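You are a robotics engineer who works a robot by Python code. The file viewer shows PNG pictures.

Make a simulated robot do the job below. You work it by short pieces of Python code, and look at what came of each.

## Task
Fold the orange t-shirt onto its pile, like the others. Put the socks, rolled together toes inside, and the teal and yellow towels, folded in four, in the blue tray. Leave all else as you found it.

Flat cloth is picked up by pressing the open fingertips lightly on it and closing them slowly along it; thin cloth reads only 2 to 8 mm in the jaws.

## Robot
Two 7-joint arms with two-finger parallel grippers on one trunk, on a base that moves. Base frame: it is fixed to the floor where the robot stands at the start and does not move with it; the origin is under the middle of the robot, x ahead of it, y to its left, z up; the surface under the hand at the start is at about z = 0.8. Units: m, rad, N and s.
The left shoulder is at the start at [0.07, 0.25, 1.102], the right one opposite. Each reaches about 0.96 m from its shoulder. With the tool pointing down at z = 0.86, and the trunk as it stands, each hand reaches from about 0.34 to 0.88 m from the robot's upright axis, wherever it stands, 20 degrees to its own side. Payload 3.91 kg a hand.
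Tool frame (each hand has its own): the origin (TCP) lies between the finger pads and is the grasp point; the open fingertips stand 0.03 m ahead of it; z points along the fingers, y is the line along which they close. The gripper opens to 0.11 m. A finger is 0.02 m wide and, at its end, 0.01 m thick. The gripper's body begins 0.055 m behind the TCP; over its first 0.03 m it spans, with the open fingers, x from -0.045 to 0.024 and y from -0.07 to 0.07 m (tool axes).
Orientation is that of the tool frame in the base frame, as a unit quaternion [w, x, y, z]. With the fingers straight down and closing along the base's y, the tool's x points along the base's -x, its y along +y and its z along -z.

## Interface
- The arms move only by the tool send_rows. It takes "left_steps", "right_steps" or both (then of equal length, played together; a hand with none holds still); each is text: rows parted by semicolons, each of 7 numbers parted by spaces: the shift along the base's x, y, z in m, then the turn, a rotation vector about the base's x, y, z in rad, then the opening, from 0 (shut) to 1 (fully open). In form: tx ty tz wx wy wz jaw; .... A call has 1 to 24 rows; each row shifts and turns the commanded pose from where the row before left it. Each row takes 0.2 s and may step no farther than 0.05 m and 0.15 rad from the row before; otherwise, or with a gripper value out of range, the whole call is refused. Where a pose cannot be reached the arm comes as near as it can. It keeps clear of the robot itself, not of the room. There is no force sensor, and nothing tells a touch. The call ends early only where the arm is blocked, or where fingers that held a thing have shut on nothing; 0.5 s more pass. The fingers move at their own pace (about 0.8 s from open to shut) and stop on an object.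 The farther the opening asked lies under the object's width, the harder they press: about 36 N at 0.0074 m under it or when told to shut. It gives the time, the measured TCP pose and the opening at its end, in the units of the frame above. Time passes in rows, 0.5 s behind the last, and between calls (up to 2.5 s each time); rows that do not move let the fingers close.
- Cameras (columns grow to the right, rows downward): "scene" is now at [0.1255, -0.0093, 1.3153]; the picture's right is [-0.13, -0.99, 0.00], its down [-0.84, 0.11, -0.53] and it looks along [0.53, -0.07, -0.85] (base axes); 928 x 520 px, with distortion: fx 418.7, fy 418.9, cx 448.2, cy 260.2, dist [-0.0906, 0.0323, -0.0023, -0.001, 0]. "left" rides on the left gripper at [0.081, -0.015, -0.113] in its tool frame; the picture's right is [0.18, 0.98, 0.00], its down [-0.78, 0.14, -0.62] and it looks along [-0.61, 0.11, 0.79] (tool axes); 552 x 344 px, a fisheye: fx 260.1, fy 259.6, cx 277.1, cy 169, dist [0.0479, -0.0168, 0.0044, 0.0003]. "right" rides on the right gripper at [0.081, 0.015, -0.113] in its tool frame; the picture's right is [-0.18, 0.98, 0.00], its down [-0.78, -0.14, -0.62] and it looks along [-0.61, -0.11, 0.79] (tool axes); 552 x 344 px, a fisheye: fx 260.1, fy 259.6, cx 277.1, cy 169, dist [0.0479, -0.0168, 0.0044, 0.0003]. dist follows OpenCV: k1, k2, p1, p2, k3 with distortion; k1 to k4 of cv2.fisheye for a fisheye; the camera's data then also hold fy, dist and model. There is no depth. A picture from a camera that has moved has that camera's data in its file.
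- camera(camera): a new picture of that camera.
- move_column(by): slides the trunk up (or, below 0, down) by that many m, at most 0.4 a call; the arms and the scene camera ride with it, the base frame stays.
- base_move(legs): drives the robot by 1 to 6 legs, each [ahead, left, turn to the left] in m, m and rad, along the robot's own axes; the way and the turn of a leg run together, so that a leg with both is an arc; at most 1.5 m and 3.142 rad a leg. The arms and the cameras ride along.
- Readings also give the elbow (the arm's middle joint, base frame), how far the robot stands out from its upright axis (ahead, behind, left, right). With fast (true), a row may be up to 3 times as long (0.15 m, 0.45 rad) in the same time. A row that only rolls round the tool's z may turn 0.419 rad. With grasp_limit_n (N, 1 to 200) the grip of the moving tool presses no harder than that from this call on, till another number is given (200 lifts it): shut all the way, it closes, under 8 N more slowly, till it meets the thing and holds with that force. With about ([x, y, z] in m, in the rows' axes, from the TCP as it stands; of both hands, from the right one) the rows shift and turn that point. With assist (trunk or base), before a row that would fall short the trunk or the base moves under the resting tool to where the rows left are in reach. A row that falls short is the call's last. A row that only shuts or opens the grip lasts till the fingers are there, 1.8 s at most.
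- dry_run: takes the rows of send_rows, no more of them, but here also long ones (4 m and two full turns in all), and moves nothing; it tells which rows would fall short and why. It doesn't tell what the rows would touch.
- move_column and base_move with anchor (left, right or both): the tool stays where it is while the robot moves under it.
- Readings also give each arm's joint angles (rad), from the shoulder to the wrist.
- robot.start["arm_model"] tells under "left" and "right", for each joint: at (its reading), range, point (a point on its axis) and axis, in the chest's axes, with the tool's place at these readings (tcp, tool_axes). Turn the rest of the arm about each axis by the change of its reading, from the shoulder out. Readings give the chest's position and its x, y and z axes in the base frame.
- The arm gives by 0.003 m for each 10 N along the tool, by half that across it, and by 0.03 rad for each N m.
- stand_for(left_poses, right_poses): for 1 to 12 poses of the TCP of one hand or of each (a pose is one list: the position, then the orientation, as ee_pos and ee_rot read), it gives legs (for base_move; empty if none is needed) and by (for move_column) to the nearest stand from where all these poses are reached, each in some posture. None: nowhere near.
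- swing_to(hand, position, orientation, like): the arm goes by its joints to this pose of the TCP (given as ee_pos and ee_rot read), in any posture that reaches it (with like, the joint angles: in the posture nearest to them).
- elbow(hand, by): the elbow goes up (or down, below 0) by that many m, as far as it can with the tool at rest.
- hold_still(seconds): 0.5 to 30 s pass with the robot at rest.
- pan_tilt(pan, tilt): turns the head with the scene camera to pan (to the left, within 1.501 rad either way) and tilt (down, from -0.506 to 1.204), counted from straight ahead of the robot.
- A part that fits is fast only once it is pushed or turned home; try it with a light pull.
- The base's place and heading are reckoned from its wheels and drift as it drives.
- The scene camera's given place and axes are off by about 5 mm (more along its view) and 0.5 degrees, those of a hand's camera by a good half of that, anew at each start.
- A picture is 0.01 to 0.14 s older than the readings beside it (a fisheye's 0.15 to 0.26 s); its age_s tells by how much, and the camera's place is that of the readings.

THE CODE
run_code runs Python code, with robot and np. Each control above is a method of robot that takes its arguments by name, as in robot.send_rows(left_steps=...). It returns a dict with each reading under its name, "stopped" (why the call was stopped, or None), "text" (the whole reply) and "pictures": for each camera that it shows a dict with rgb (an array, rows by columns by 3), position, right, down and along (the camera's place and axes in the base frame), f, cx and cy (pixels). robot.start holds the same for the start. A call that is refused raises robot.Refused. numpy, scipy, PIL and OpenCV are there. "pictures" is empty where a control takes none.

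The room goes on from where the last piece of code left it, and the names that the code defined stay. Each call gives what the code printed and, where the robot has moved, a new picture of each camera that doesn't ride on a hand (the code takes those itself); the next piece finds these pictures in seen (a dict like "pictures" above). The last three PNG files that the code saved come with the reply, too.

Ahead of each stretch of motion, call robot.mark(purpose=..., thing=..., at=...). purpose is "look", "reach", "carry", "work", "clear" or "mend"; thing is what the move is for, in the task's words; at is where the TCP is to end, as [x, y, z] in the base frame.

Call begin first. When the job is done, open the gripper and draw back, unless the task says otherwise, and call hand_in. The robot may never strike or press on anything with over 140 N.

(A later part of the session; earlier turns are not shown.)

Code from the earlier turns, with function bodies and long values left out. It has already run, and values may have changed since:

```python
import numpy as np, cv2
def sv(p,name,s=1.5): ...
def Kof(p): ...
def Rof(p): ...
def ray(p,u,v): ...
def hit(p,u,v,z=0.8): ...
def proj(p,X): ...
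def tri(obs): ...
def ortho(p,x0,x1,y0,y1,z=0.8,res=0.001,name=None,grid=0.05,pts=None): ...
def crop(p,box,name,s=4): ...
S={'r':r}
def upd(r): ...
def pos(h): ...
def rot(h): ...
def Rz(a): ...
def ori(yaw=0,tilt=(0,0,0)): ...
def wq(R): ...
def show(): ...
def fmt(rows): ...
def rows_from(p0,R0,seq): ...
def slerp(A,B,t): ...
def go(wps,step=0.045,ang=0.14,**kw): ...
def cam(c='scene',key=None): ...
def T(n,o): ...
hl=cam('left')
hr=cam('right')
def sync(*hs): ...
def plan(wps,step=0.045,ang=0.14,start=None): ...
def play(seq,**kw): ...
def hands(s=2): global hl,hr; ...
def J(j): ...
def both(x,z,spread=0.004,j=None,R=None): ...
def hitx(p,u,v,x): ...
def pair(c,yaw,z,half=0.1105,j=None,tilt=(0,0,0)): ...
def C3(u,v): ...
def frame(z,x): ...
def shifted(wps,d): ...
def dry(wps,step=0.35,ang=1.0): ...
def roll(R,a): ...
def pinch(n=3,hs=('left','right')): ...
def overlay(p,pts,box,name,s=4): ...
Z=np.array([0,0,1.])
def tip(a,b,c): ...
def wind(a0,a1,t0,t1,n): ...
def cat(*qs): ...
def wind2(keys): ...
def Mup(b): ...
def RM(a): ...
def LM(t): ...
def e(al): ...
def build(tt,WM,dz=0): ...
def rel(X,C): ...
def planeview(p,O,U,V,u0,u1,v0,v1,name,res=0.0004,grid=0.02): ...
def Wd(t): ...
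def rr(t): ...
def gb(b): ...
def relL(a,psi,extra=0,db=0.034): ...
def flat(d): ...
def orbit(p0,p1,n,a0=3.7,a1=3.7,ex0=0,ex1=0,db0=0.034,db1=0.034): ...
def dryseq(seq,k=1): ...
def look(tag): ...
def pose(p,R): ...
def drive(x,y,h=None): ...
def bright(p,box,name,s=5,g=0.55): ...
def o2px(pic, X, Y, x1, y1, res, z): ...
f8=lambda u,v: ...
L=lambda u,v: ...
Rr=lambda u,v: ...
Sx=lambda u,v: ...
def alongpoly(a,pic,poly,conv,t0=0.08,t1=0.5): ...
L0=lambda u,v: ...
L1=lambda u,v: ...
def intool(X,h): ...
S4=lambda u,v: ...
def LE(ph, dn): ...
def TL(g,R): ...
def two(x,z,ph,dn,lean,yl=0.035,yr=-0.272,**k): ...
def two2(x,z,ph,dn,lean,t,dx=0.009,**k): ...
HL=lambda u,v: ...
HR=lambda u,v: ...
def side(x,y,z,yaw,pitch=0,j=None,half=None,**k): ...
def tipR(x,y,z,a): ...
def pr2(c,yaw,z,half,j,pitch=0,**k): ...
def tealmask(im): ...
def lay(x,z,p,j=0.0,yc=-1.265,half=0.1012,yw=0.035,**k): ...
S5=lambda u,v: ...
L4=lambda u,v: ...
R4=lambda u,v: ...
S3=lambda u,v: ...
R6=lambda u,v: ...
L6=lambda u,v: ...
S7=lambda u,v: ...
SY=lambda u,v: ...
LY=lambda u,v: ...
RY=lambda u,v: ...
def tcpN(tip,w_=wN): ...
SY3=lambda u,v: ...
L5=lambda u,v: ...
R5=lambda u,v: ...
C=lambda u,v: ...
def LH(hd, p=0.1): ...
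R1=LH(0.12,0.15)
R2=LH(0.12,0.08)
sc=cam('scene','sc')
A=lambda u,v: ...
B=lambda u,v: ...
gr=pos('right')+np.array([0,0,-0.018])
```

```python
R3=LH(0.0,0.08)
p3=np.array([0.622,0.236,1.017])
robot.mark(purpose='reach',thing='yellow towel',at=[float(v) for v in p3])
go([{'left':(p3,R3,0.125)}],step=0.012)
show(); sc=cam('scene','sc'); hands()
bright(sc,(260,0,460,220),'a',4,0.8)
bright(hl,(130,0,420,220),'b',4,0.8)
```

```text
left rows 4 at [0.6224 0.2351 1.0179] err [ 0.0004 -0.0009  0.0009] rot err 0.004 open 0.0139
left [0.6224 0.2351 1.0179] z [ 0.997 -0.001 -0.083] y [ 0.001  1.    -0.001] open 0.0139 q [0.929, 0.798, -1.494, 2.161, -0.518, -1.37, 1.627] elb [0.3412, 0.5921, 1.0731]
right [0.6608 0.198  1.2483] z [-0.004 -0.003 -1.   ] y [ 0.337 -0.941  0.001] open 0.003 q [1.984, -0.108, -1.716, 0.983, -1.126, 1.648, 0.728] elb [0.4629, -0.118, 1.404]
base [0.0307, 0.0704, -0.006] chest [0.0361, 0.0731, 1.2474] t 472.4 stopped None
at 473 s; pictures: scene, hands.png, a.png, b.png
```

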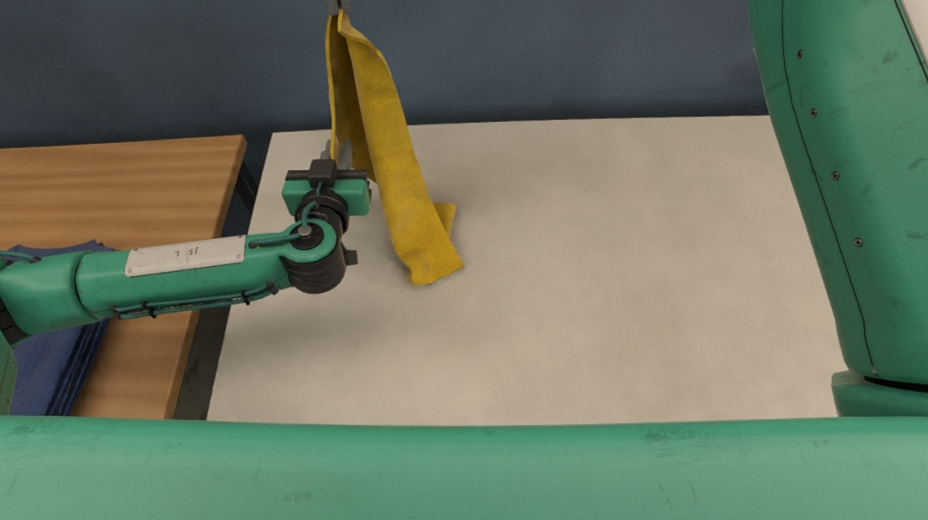

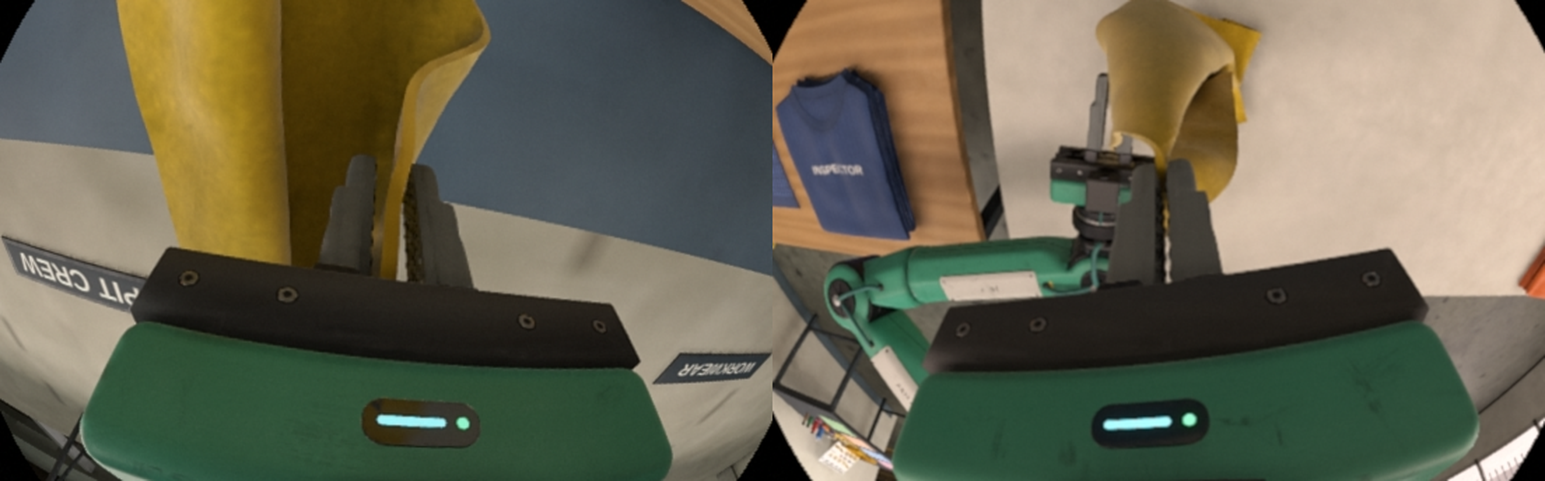

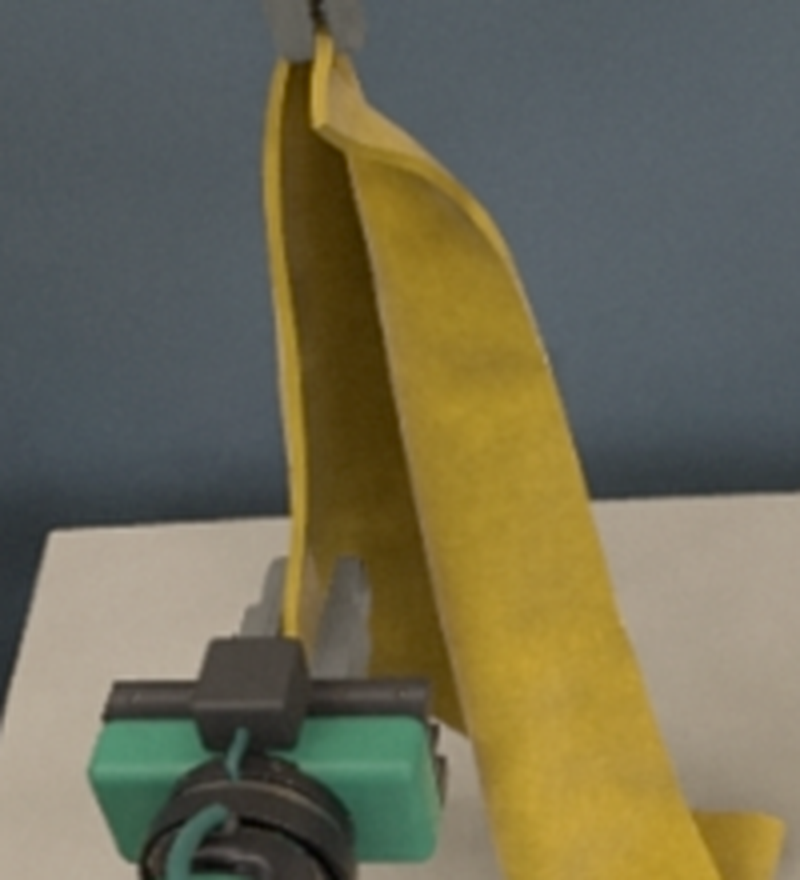

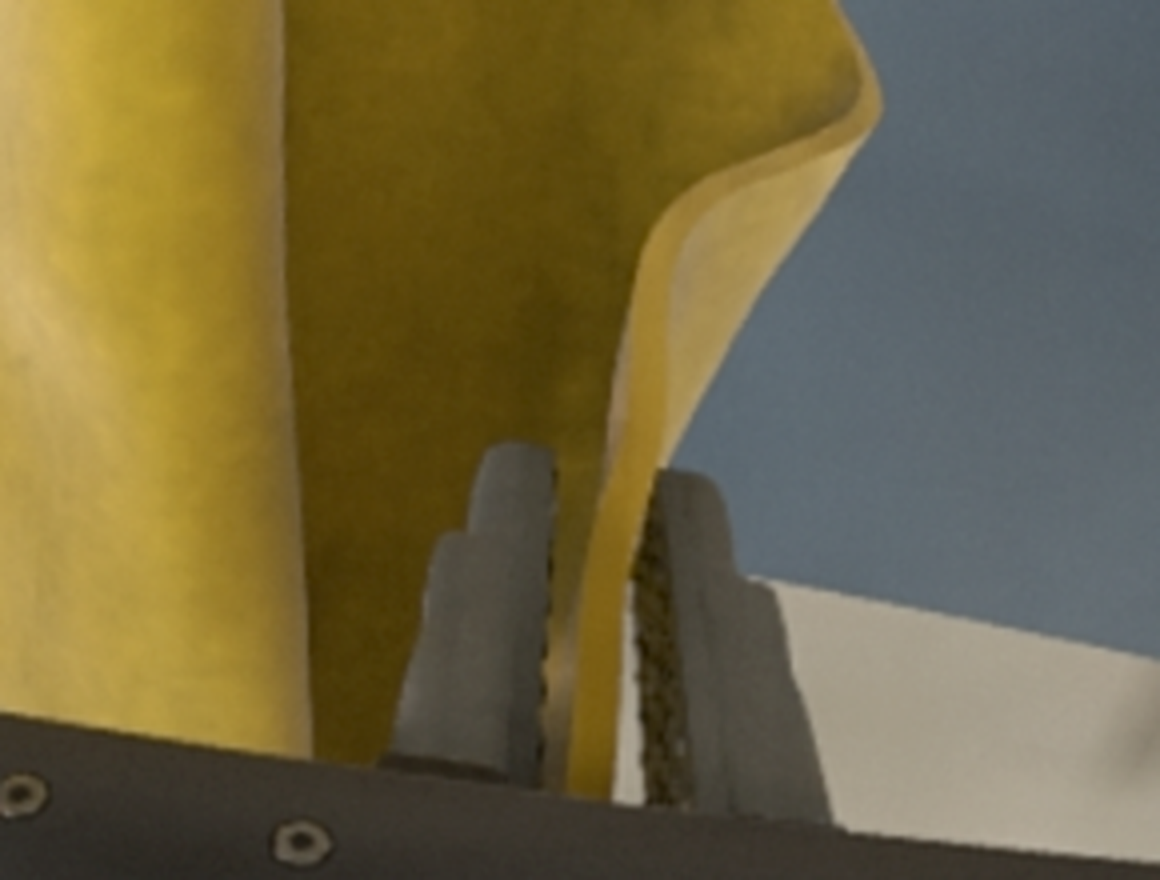

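```python
C=lambda u,v:(hr,u/1.4-552,v/1.4)
for z in (1.03,1.0,0.985): print(z,intool(hit(*C(1115,143),z),'left'))
p4=np.array([0.588,0.240,1.022])
R4=LH(-0.05,0.0)
robot.mark(purpose='reach',thing='yellow towel',at=[float(v) for v in p4])
go([{'left':(p4,R4,0.19)}],step=0.012)
show(); sc=cam('scene','sc'); hands()
bright(hr,(190,20,310,150),'c',7,0.8)
bright(hl,(130,0,420,220),'b',4,0.8)
```

```text
1.03 [-0.0096 -0.0033 -0.0299]
1.0 [ 0.0214 -0.0014 -0.0408]
0.985 [ 0.0369 -0.0005 -0.0462]
left rows 3 at [0.5887 0.2398 1.0225] err [ 0.0007 -0.0002  0.0005] rot err 0.003 open 0.0219
left [0.5887 0.2398 1.0225] z [ 0.999 -0.051 -0.001] y [0.051 0.999 0.003] open 0.0219 q [0.874, 0.853, -1.518, 2.234, -0.675, -1.356, 1.658] elb [0.319, 0.608, 1.07]
right [0.6611 0.1978 1.2481] z [-0.004 -0.003 -1.   ] y [ 0.337 -0.941  0.001] open 0.003 q [1.984, -0.108, -1.716, 0.981, -1.126, 1.648, 0.728] elb [0.4629, -0.118, 1.404]
base [0.0307, 0.0704, -0.006] chest [0.0362, 0.0731, 1.2474] t 474.2 stopped None
at 475 s; pictures: scene, hands.png, c.png, b.png
```

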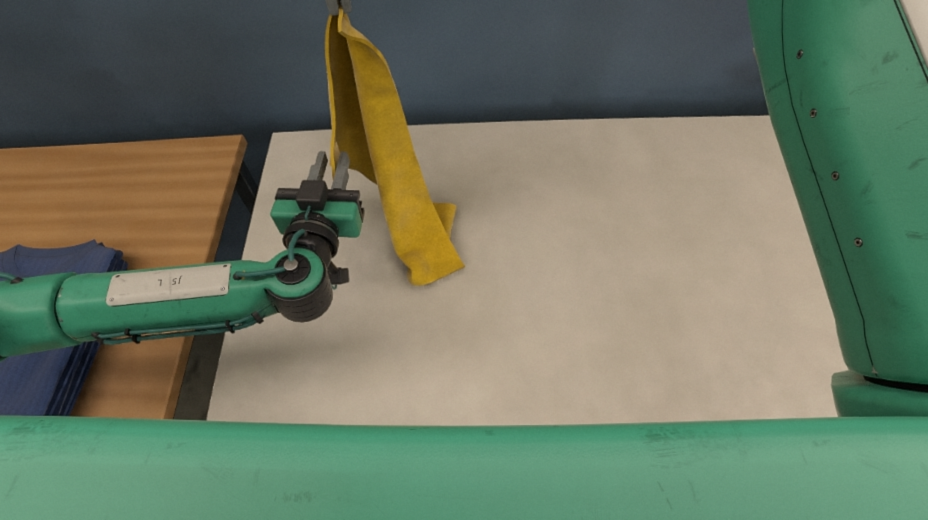

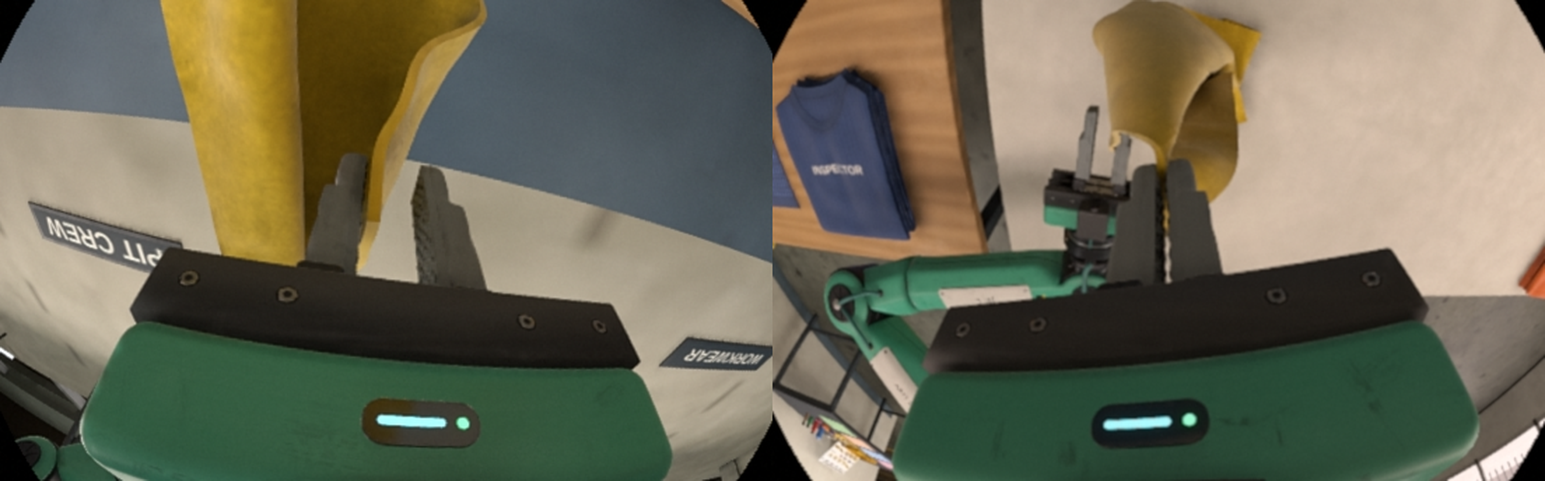

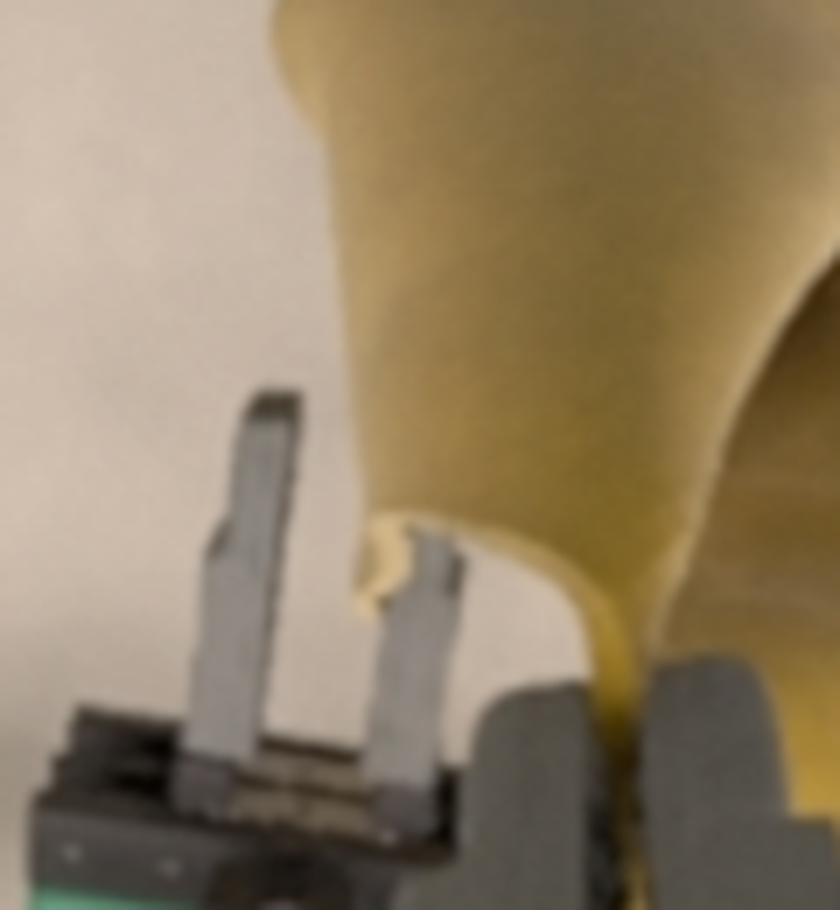

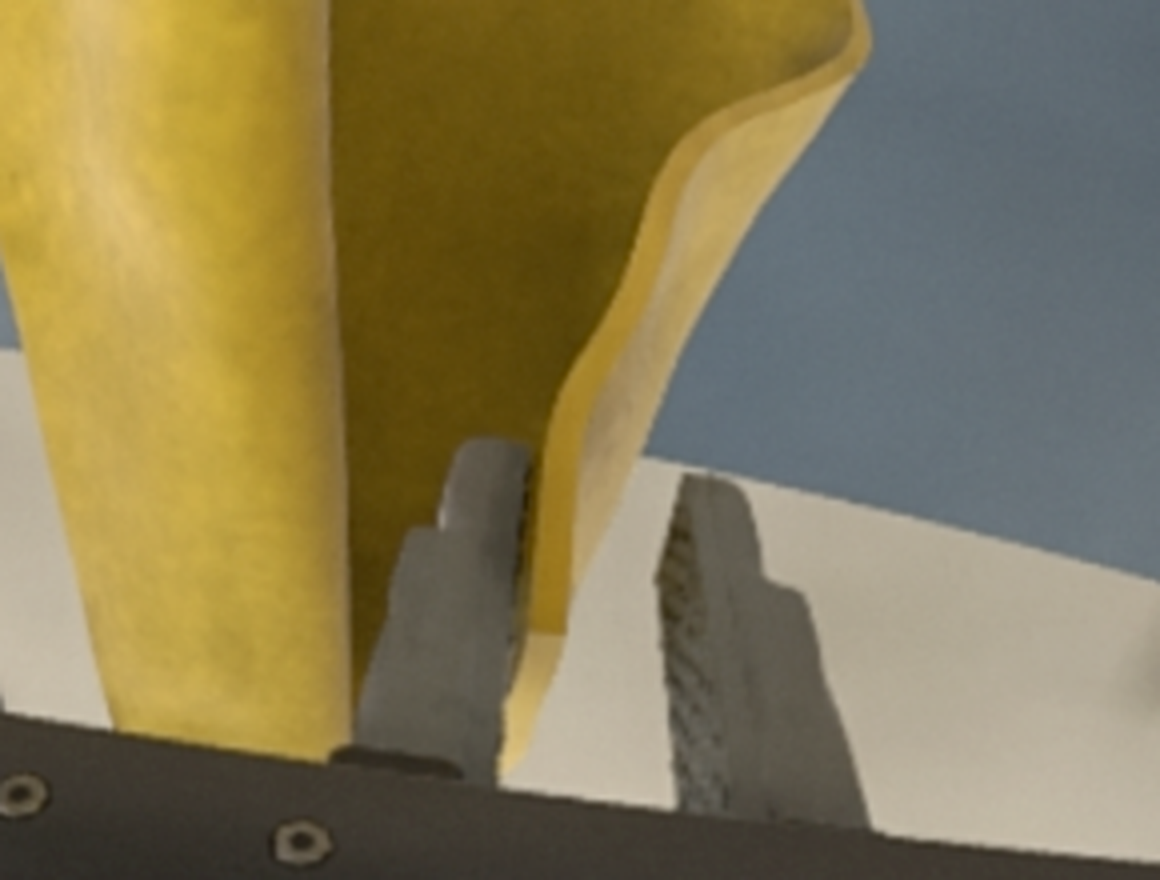

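```python
C=lambda u,v:(hr,190+u/7,20+v/7)
X=T('C2',[B(548,634),C(368,615)]); print(intool(X,'left'), 'to right grip',np.linalg.norm(X-gr))
bright(sc,(290,110,390,210),'a',8,0.8)
for q in [(548,634),(555,440),(620,290),(690,150),(530,730)]:
    d=ray(*B(*q)); print(q,[intool(hl['position']+t*d,'left') for t in (0.09,0.105,0.12)])
```

```text
C2 [0.5768 0.2342 1.0141] [0.0003 0.0003]
[ 0.0084 -0.0062 -0.0116] to right grip 0.2346313943157356
(548, 634) [array([ 0.0284, -0.0087, -0.0395]), array([ 0.0197, -0.0078, -0.0273]), array([ 0.011 , -0.0068, -0.0151])]
(555, 440) [array([ 0.0428, -0.0107, -0.031 ]), array([ 0.0364, -0.01  , -0.0174]), array([ 0.0301, -0.0094, -0.0038])]
(620, 290) [array([ 0.0555, -0.0074, -0.0264]), array([ 0.0513, -0.0062, -0.012 ]), array([ 0.0471, -0.005 ,  0.0023])]
(690, 150) [array([ 0.068 , -0.0039, -0.024 ]), array([ 0.0659, -0.0022, -0.0093]), array([ 0.0638, -0.0004,  0.0055])]
(530, 730) [array([ 0.0218, -0.0091, -0.0447]), array([ 0.012 , -0.0082, -0.0334]), array([ 0.0022, -0.0073, -0.0221])]
at 475 s; pictures: a.png
```

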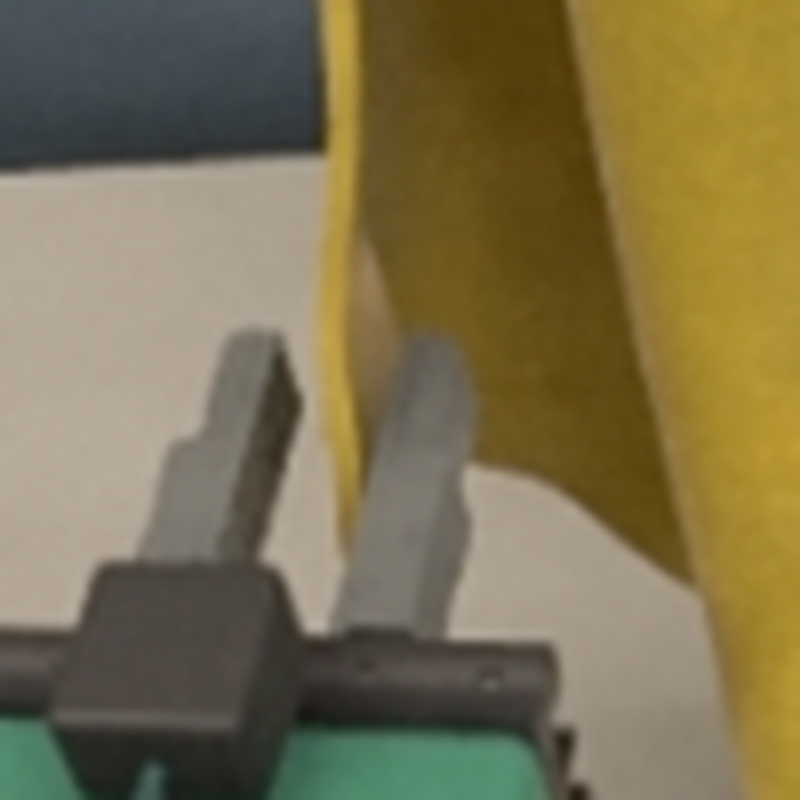

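```python
R5=LH(-0.05,0.38)
p5=np.array([0.577,0.240,1.033])
robot.mark(purpose='reach',thing='yellow towel',at=[float(v) for v in p5])
go([{'left':(p5,R5,0.17)}],step=0.012,ang=0.12)
show(); sc=cam('scene','sc'); hands()
bright(hr,(190,20,310,150),'c',7,0.8)
bright(hl,(130,0,420,220),'b',4,0.8)
bright(sc,(290,110,390,210),'a',8,0.8)
```

```text
left rows 4 at [0.577  0.2396 1.0341] err [ 0.     -0.0004  0.0011] rot err 0.007 open 0.0189
left [0.577  0.2396 1.0341] z [ 0.927 -0.053 -0.372] y [ 0.055  0.998 -0.004] open 0.0189 q [0.997, 0.873, -1.431, 2.353, -0.086, -1.424, 1.473] elb [0.3351, 0.613, 1.102]
right [0.661  0.1979 1.2481] z [-0.004 -0.003 -1.   ] y [ 0.337 -0.941  0.001] open 0.003 q [1.984, -0.108, -1.716, 0.981, -1.126, 1.648, 0.728] elb [0.4629, -0.118, 1.404]
base [0.0306, 0.0704, -0.006] chest [0.0362, 0.0731, 1.2474] t 476.2 stopped None
at 476 s; pictures: scene, c.png, b.png, a.png
```

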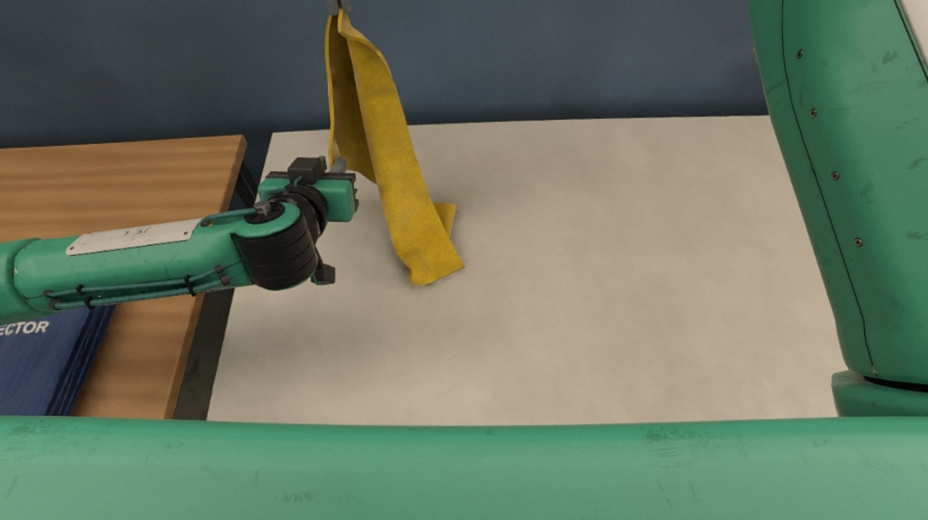

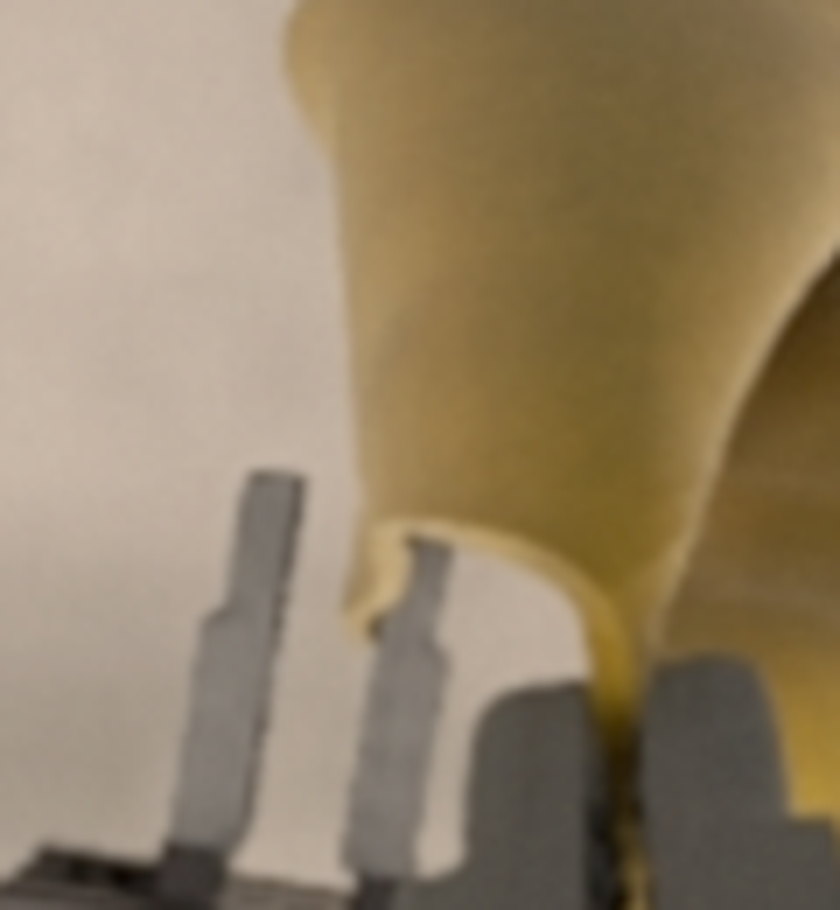

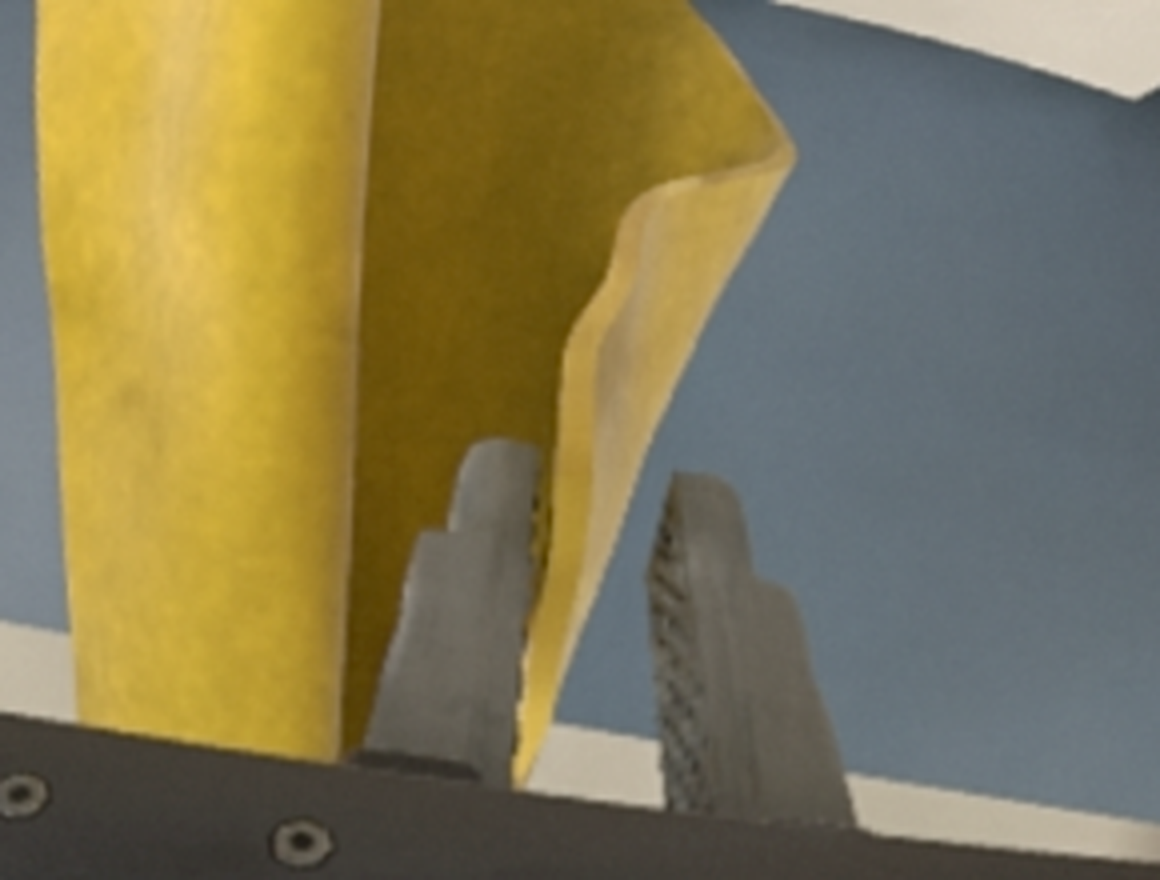

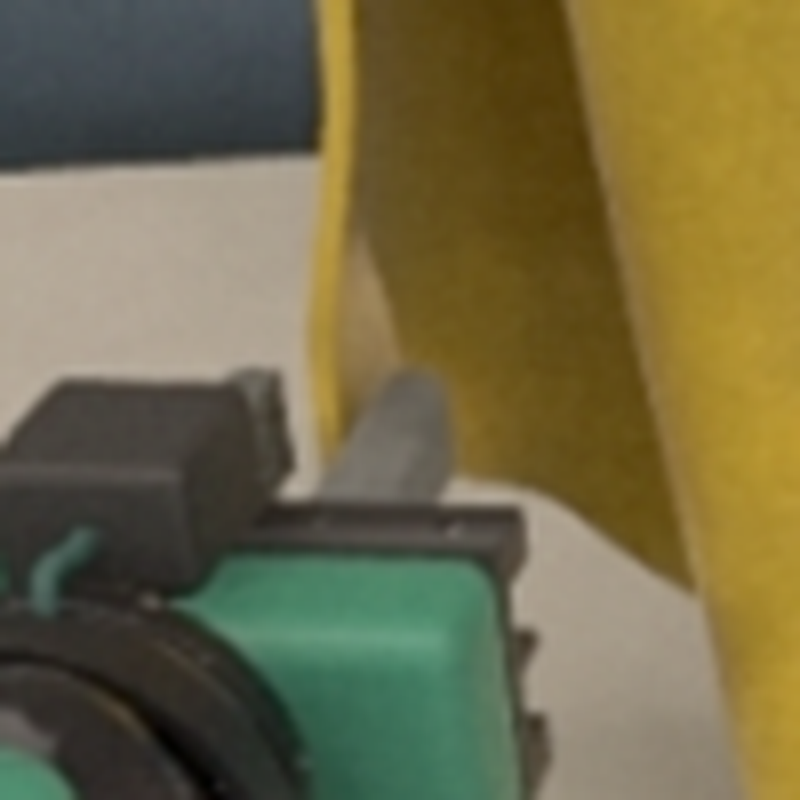

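```python
def hold(x,z,p,half,yc=0.07,dzl=0.0,dxl=0.0,yw=0.0,jl=0.0,jr=0.0,**k):
    # x,z: fingertip place; p>0: fingers point ahead
    R=Rz(yw)*ori(-np.pi/2,(0,-p,0)); v=np.array([-np.sin(yw),np.cos(yw),0]); zz=R.as_matrix()[:,2]
    c=np.array([x,yc,z])-0.03*zz
    return dict({'left':(c+half*v+dzl*zz+np.array([dxl,0,0]),R,jl),'right':(c-half*v+0.003*Z,R,jr)},**k)
RLm=LH(-0.9,0.85); RRm=ori(-2.15,(0,-0.2,0))
mid={'left':(np.array([0.615,0.215,1.175])-0.012*RLm.as_matrix()[:,2],RLm,0),'right':(np.array([0.695,0.095,1.29])-0.02*RRm.as_matrix()[:,2],RRm,0)}
w=[mid,hold(0.74,1.31,0.55,0.108,dzl=0.012)]
dry(w)
seq=plan(w,0.03,0.12)
for a,b in zip(seq['left'],seq['right']):
    ga=a[0]+0.012*a[1].as_matrix()[:,2]; gb=b[0]+0.02*b[1].as_matrix()[:,2]; u=(gb-ga); n=np.linalg.norm(u)
    print(round(n,3),a[1].inv().apply(u/n).round(2),b[1].inv().apply(-u/n).round(2))
```

```text
2 rows: every row is in reach
0.211 [-0.99 -0.16 -0.04] [-0.24 -0.36  0.9 ]
0.204 [-0.99 -0.16 -0.05] [-0.22 -0.44  0.87]
0.199 [-0.99 -0.15 -0.05] [-0.18 -0.52  0.84]
0.194 [-0.99 -0.15 -0.05] [-0.13 -0.59  0.8 ]
0.19 [-0.99 -0.14 -0.04] [-0.08 -0.66  0.75]
0.188 [-0.99 -0.13 -0.02] [-0.01 -0.72  0.7 ]
0.186 [-0.99 -0.12 -0.  ] [ 0.07 -0.76  0.64]
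0.184 [-1.   -0.09  0.02] [ 0.15 -0.8   0.59]
0.184 [-1.   -0.06  0.05] [ 0.24 -0.82  0.52]
0.181 [-1.   -0.06  0.05] [ 0.38 -0.81  0.45]
0.179 [-1.   -0.05  0.05] [ 0.51 -0.77  0.38]
0.18 [-1.   -0.05  0.05] [ 0.63 -0.71  0.31]
0.182 [-1.   -0.05  0.05] [ 0.74 -0.62  0.24]
0.186 [-1.   -0.04  0.04] [ 0.84 -0.52  0.18]
0.191 [-1.   -0.04  0.03] [ 0.91 -0.4   0.13]
0.198 [-1.   -0.03  0.02] [ 0.96 -0.27  0.08]
0.207 [-1.   -0.01 -0.  ] [ 0.99 -0.14  0.05]
0.216 [-1.    0.01 -0.03] [ 1.   -0.01  0.03]
at 476 s; pictures: scene
```

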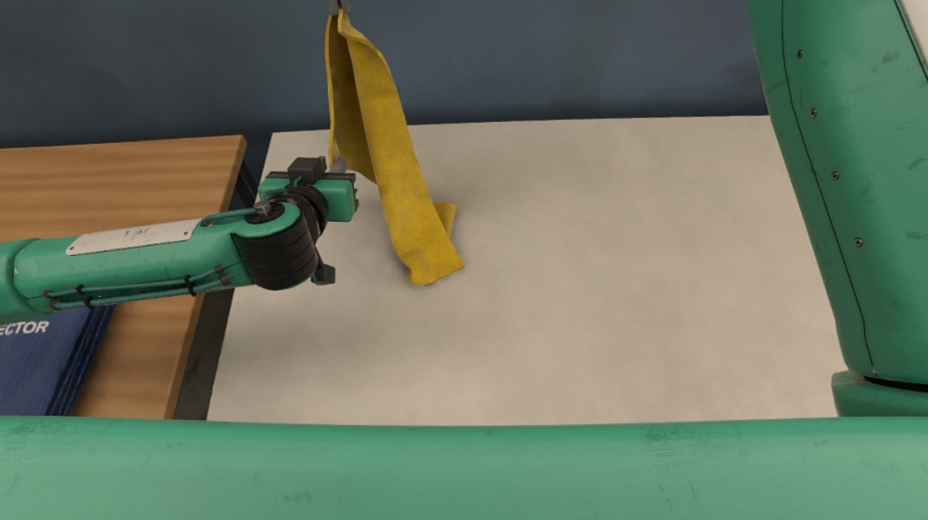

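```python
robot.mark(purpose='reach',thing='yellow towel',at=[float(v) for v in p5])
go([{'left':(p5,R5,0.0),'n':3}])
if 0.0015<S['r']['left_opening']<0.009:
    seq=plan(w,0.03,0.12); n=len(seq['left']); new=[]
    for i,(a,b) in enumerate(zip(seq['left'],seq['right'])):
        ga=a[0]+0.012*a[1].as_matrix()[:,2]; gb=b[0]+0.02*b[1].as_matrix()[:,2]; u=(ga-gb); d=np.linalg.norm(u)
        new.append((a[0]+u/d*max(0,0.202-d),a[1],0.0))
    seq['left']=new
    robot.mark(purpose='work',thing='yellow towel',at=[float(v) for v in new[-1][0]])
    play(seq)
show(); sc=cam('scene','sc'); hands()
```

```text
left rows 3 at [0.5775 0.2398 1.0337] err [ 0.0005 -0.0002  0.0007] rot err 0.005 open 0.0029
left rows 18 at [0.7319 0.1763 1.3268] err [ 0.0013 -0.0017  0.0015] rot err 0.002 open 0.0029
right rows 18 at [ 0.7244 -0.0418  1.3368] err [ 0.0001 -0.0038 -0.0018] rot err 0.005 open 0.003
left [0.7319 0.1763 1.3268] z [ 0.522  0.002 -0.853] y [0.853 0.001 0.522] open 0.0029 q [1.955, 0.466, -1.494, 1.484, 1.415, -1.562, -0.55] elb [0.4428, 0.48, 1.3871]
right [ 0.7244 -0.0418  1.3368] z [ 0.519 -0.002 -0.855] y [ 0.855 -0.002  0.519] open 0.003 q [2.115, 0.466, -1.705, 1.489, -1.564, 1.433, -0.55] elb [0.4131, -0.343, 1.436]
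base [0.0306, 0.0703, -0.006] chest [0.0368, 0.0717, 1.2484] t 481.9 stopped None
at 482 s; pictures: scene, hands.png
```

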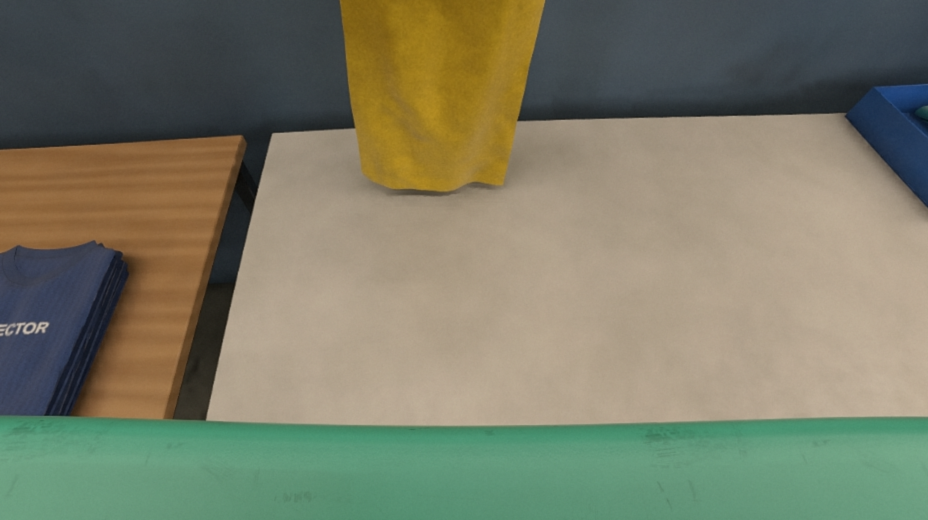

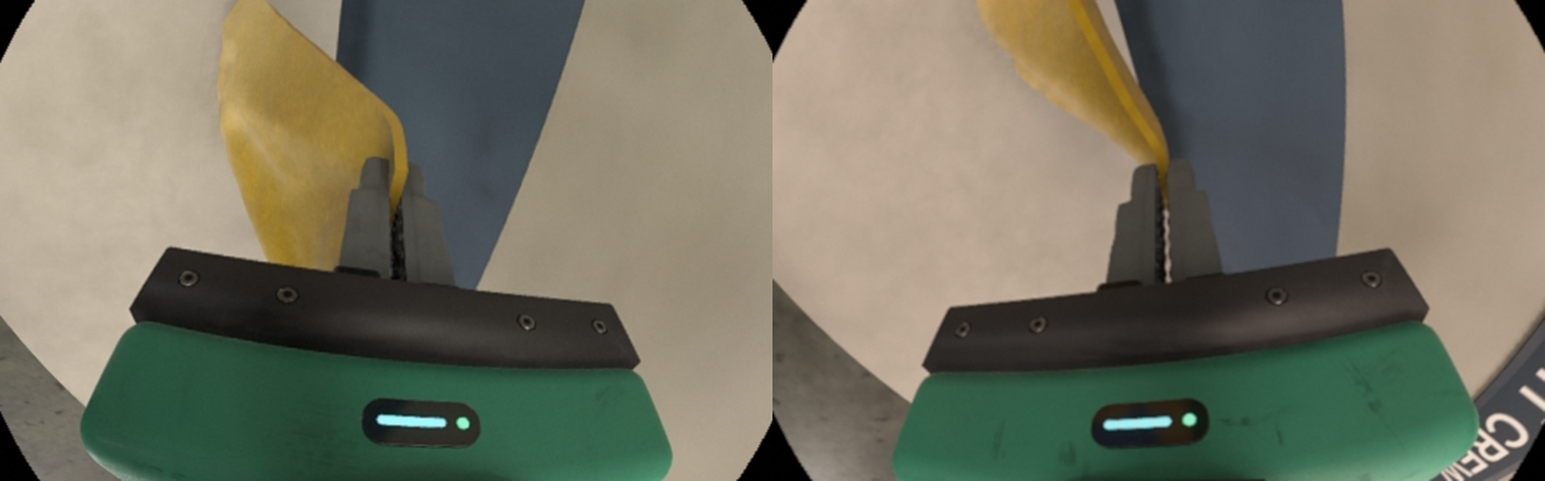

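```python
sc=cam('scene','sc'); hands()
bright(sc,(320,0,570,220),'a',4,0.8)
for q in [(363,175),(386,190),(420,191),(455,191),(472,184),(504,185),(341,0),(545,0)]:
    print(q,[hitx(sc,*q,x).round(3) for x in (0.73,0.75,0.77)])
```

```text
(363, 175) [array([0.73 , 0.23 , 0.873]), array([0.75 , 0.236, 0.853]), array([0.77 , 0.241, 0.832])]
(386, 190) [array([0.73 , 0.191, 0.83 ]), array([0.75 , 0.195, 0.808]), array([0.77 , 0.2  , 0.785])]
(420, 191) [array([0.73 , 0.123, 0.826]), array([0.75 , 0.125, 0.804]), array([0.77 , 0.126, 0.781])]
(455, 191) [array([0.73 , 0.052, 0.825]), array([0.75 , 0.052, 0.803]), array([0.77 , 0.051, 0.781])]
(472, 184) [array([0.73 , 0.019, 0.846]), array([0.75 , 0.017, 0.824]), array([0.77 , 0.015, 0.802])]
(504, 185) [array([ 0.73 , -0.045,  0.842]), array([ 0.75 , -0.049,  0.821]), array([ 0.77 , -0.053,  0.799])]
(341, 0) [array([0.73 , 0.206, 1.198]), array([0.75 , 0.21 , 1.189]), array([0.77 , 0.215, 1.18 ])]
(545, 0) [array([ 0.73 , -0.061,  1.198]), array([ 0.75 , -0.066,  1.188]), array([ 0.77 , -0.07 ,  1.179])]
at 484 s; pictures: hands.png, a.png
```

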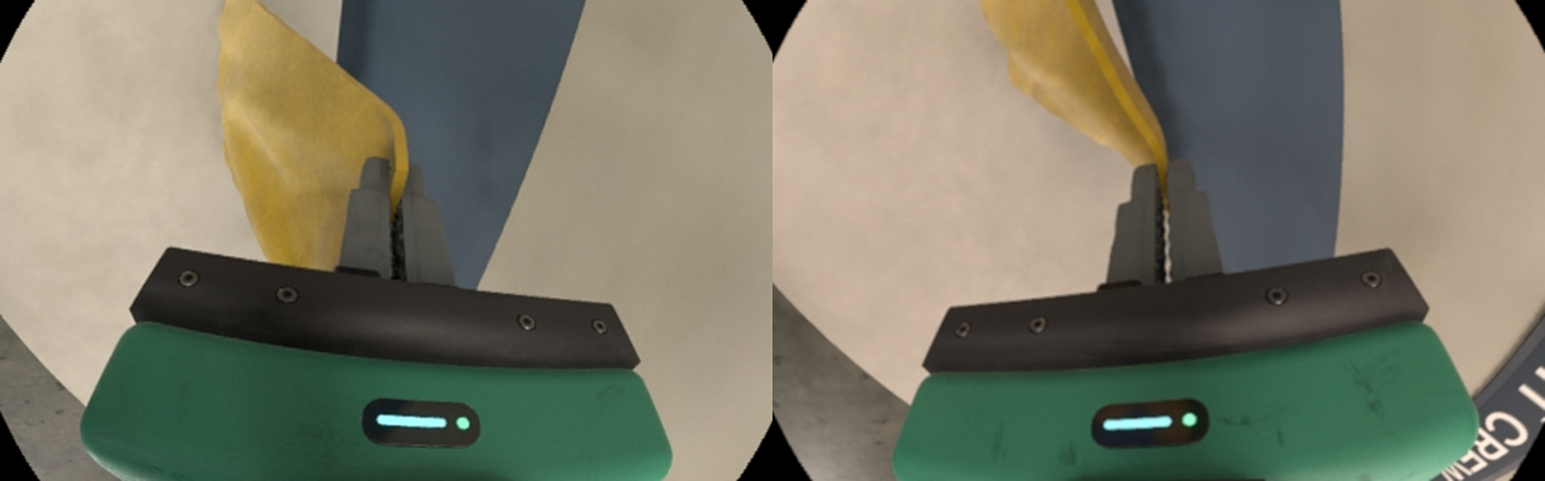

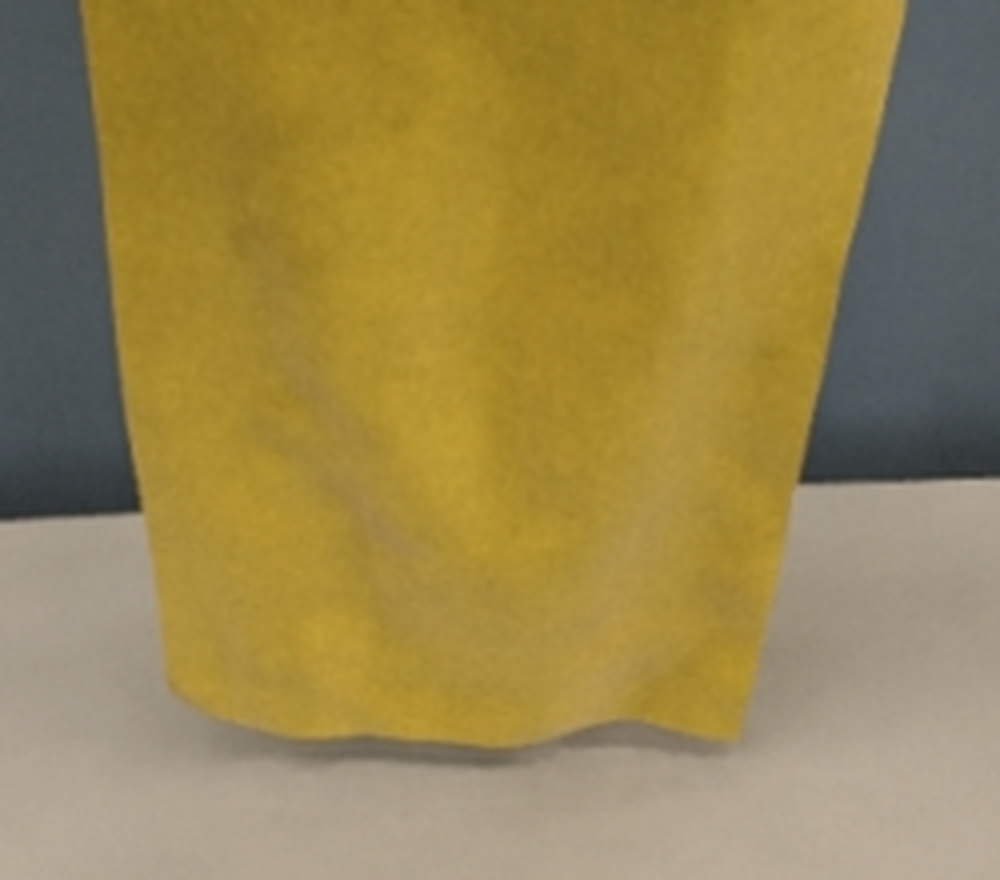

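```python
H=0.108
w=[hold(0.68,1.283,0.50,H,dzl=0.018),hold(0.58,1.215,0.35,H,dzl=0.018),hold(0.49,1.13,0.15,H,dzl=0.018),hold(0.425,1.05,-0.05,H,dzl=0.018)]
dry(w)
```

```text
4 rows: every row is in reach
at 484 s; pictures: scene
```

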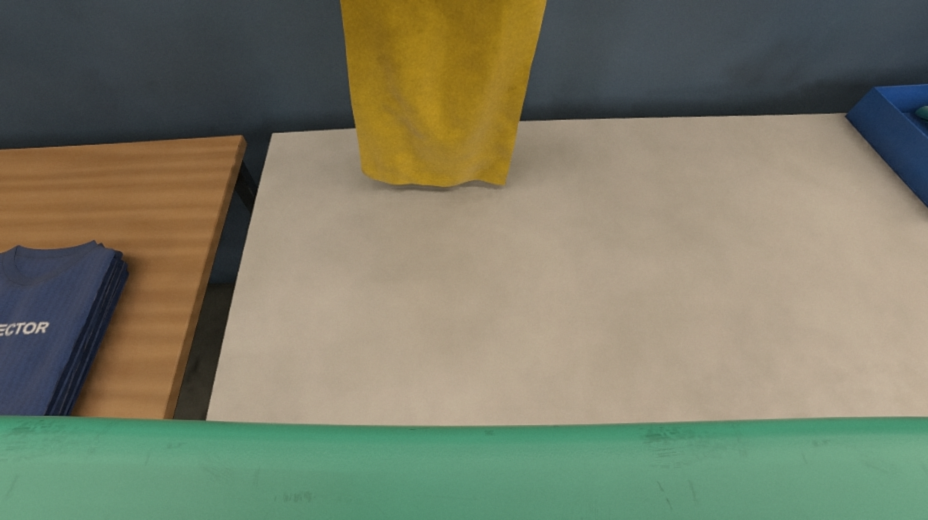

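```python
robot.mark(purpose='work',thing='yellow towel',at=[0.425,0.178,1.06])
go(w,step=0.028)
show(); sc=cam('scene','sc'); hands()
ortho(sc,0.40,0.90,-0.15,0.32,z=0.803,res=0.0005,name='o')
```

```text
left rows 17 at [0.426  0.1769 1.0626] err [ 0.0004 -0.0011  0.0006] rot err 0.002 open 0.0029
right rows 17 at [ 0.4257 -0.0413  1.0816] err [-0.0008 -0.0033 -0.0014] rot err 0.004 open 0.003
left [0.426  0.1769 1.0626] z [-0.048  0.    -0.999] y [ 0.999  0.    -0.048] open 0.0029 q [1.628, 0.654, -1.616, 2.283, 1.642, -1.531, 0.059] elb [0.4331, 0.5469, 1.2679]
right [ 0.4257 -0.0413  1.0816] z [-0.049 -0.004 -0.999] y [ 0.999 -0.    -0.049] open 0.003 q [1.887, 0.637, -1.827, 2.279, -1.372, 1.361, 0.007] elb [0.4161, -0.4029, 1.3481]
base [0.0307, 0.0704, -0.006] chest [0.036, 0.0718, 1.2488] t 488.2 stopped None
at 489 s; pictures: scene, hands.png, o.png
```

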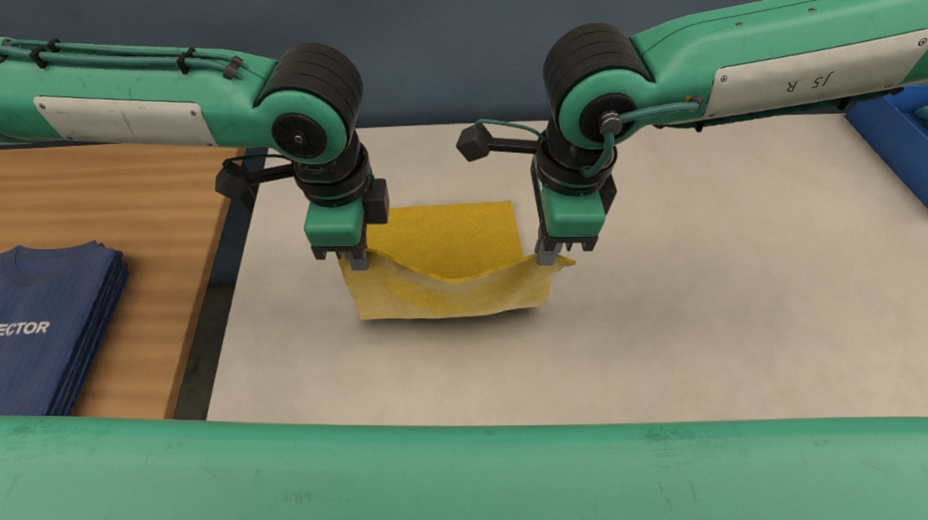

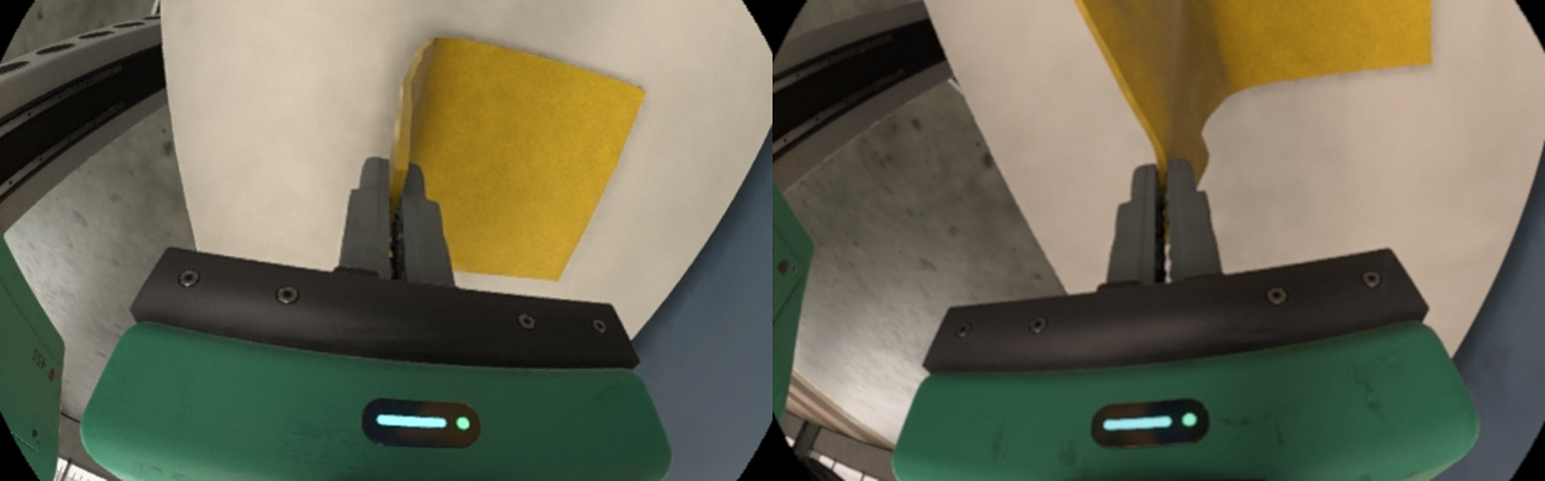

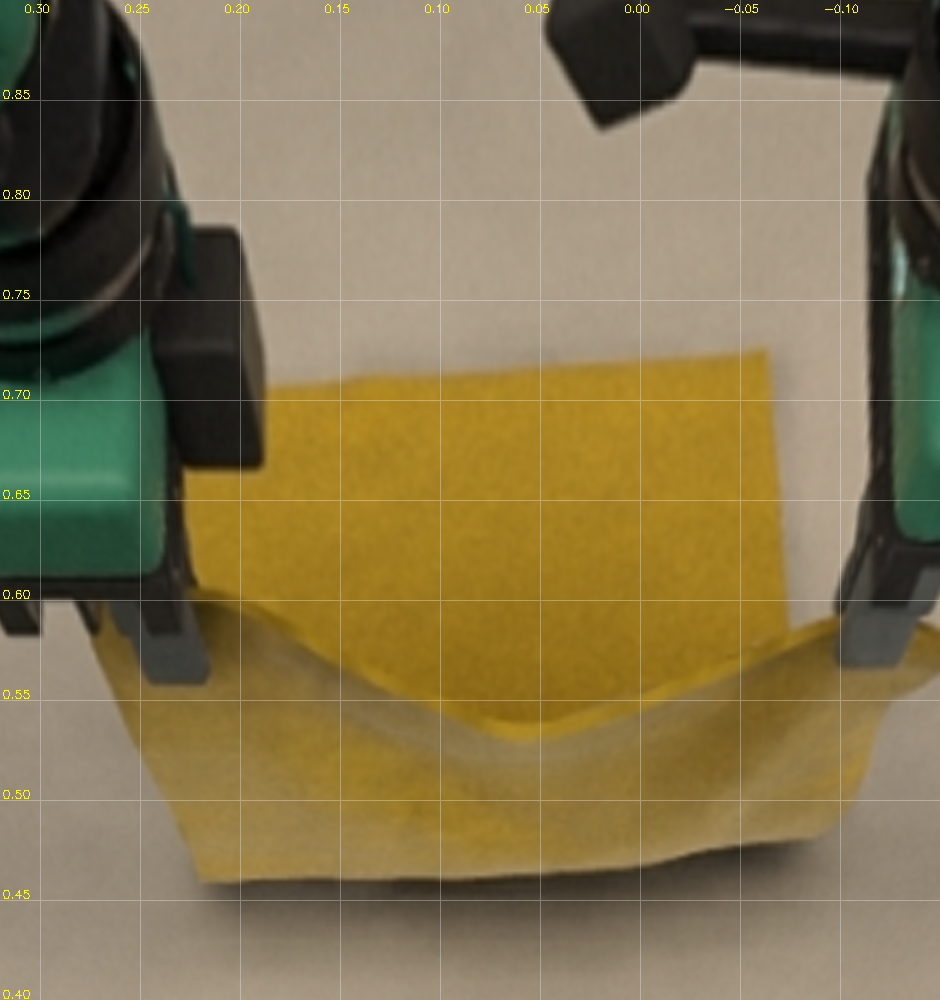

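```python
sc=cam('scene','sc'); hands()
print('L cam: far-left',hit(*HL(645,91),0.804).round(4),'far-right',hit(*HL(558,280),0.804).round(4),'left side',hit(*HL(440,38),0.806).round(4),hit(*HL(540,60),0.804).round(4))
print('R cam: far-right',hit(*HR(1431,63),0.804).round(4),'right side',hit(*HR(1260,88),0.804).round(4))
print('scene far-right',hit(sc,511.5,201,0.804).round(4))
bright(sc,(320,225,600,330),'a',5,0.8)
bright(hl,(240,10,340,210),'b',5,0.8)
bright(hr,(200,0,340,210),'c',5,0.8)
```

```text
L cam: far-left [0.6972 0.2368 0.804 ] far-right [ 0.713  -0.0543  0.804 ] left side [0.4572 0.2223 0.806 ] [0.5618 0.2272 0.804 ]
R cam: far-right [ 0.7274 -0.0561  0.804 ] right side [ 0.5145 -0.0773  0.804 ]
scene far-right [ 0.7213 -0.0644  0.804 ]
at 490 s; pictures: a.png, b.png, c.png
```

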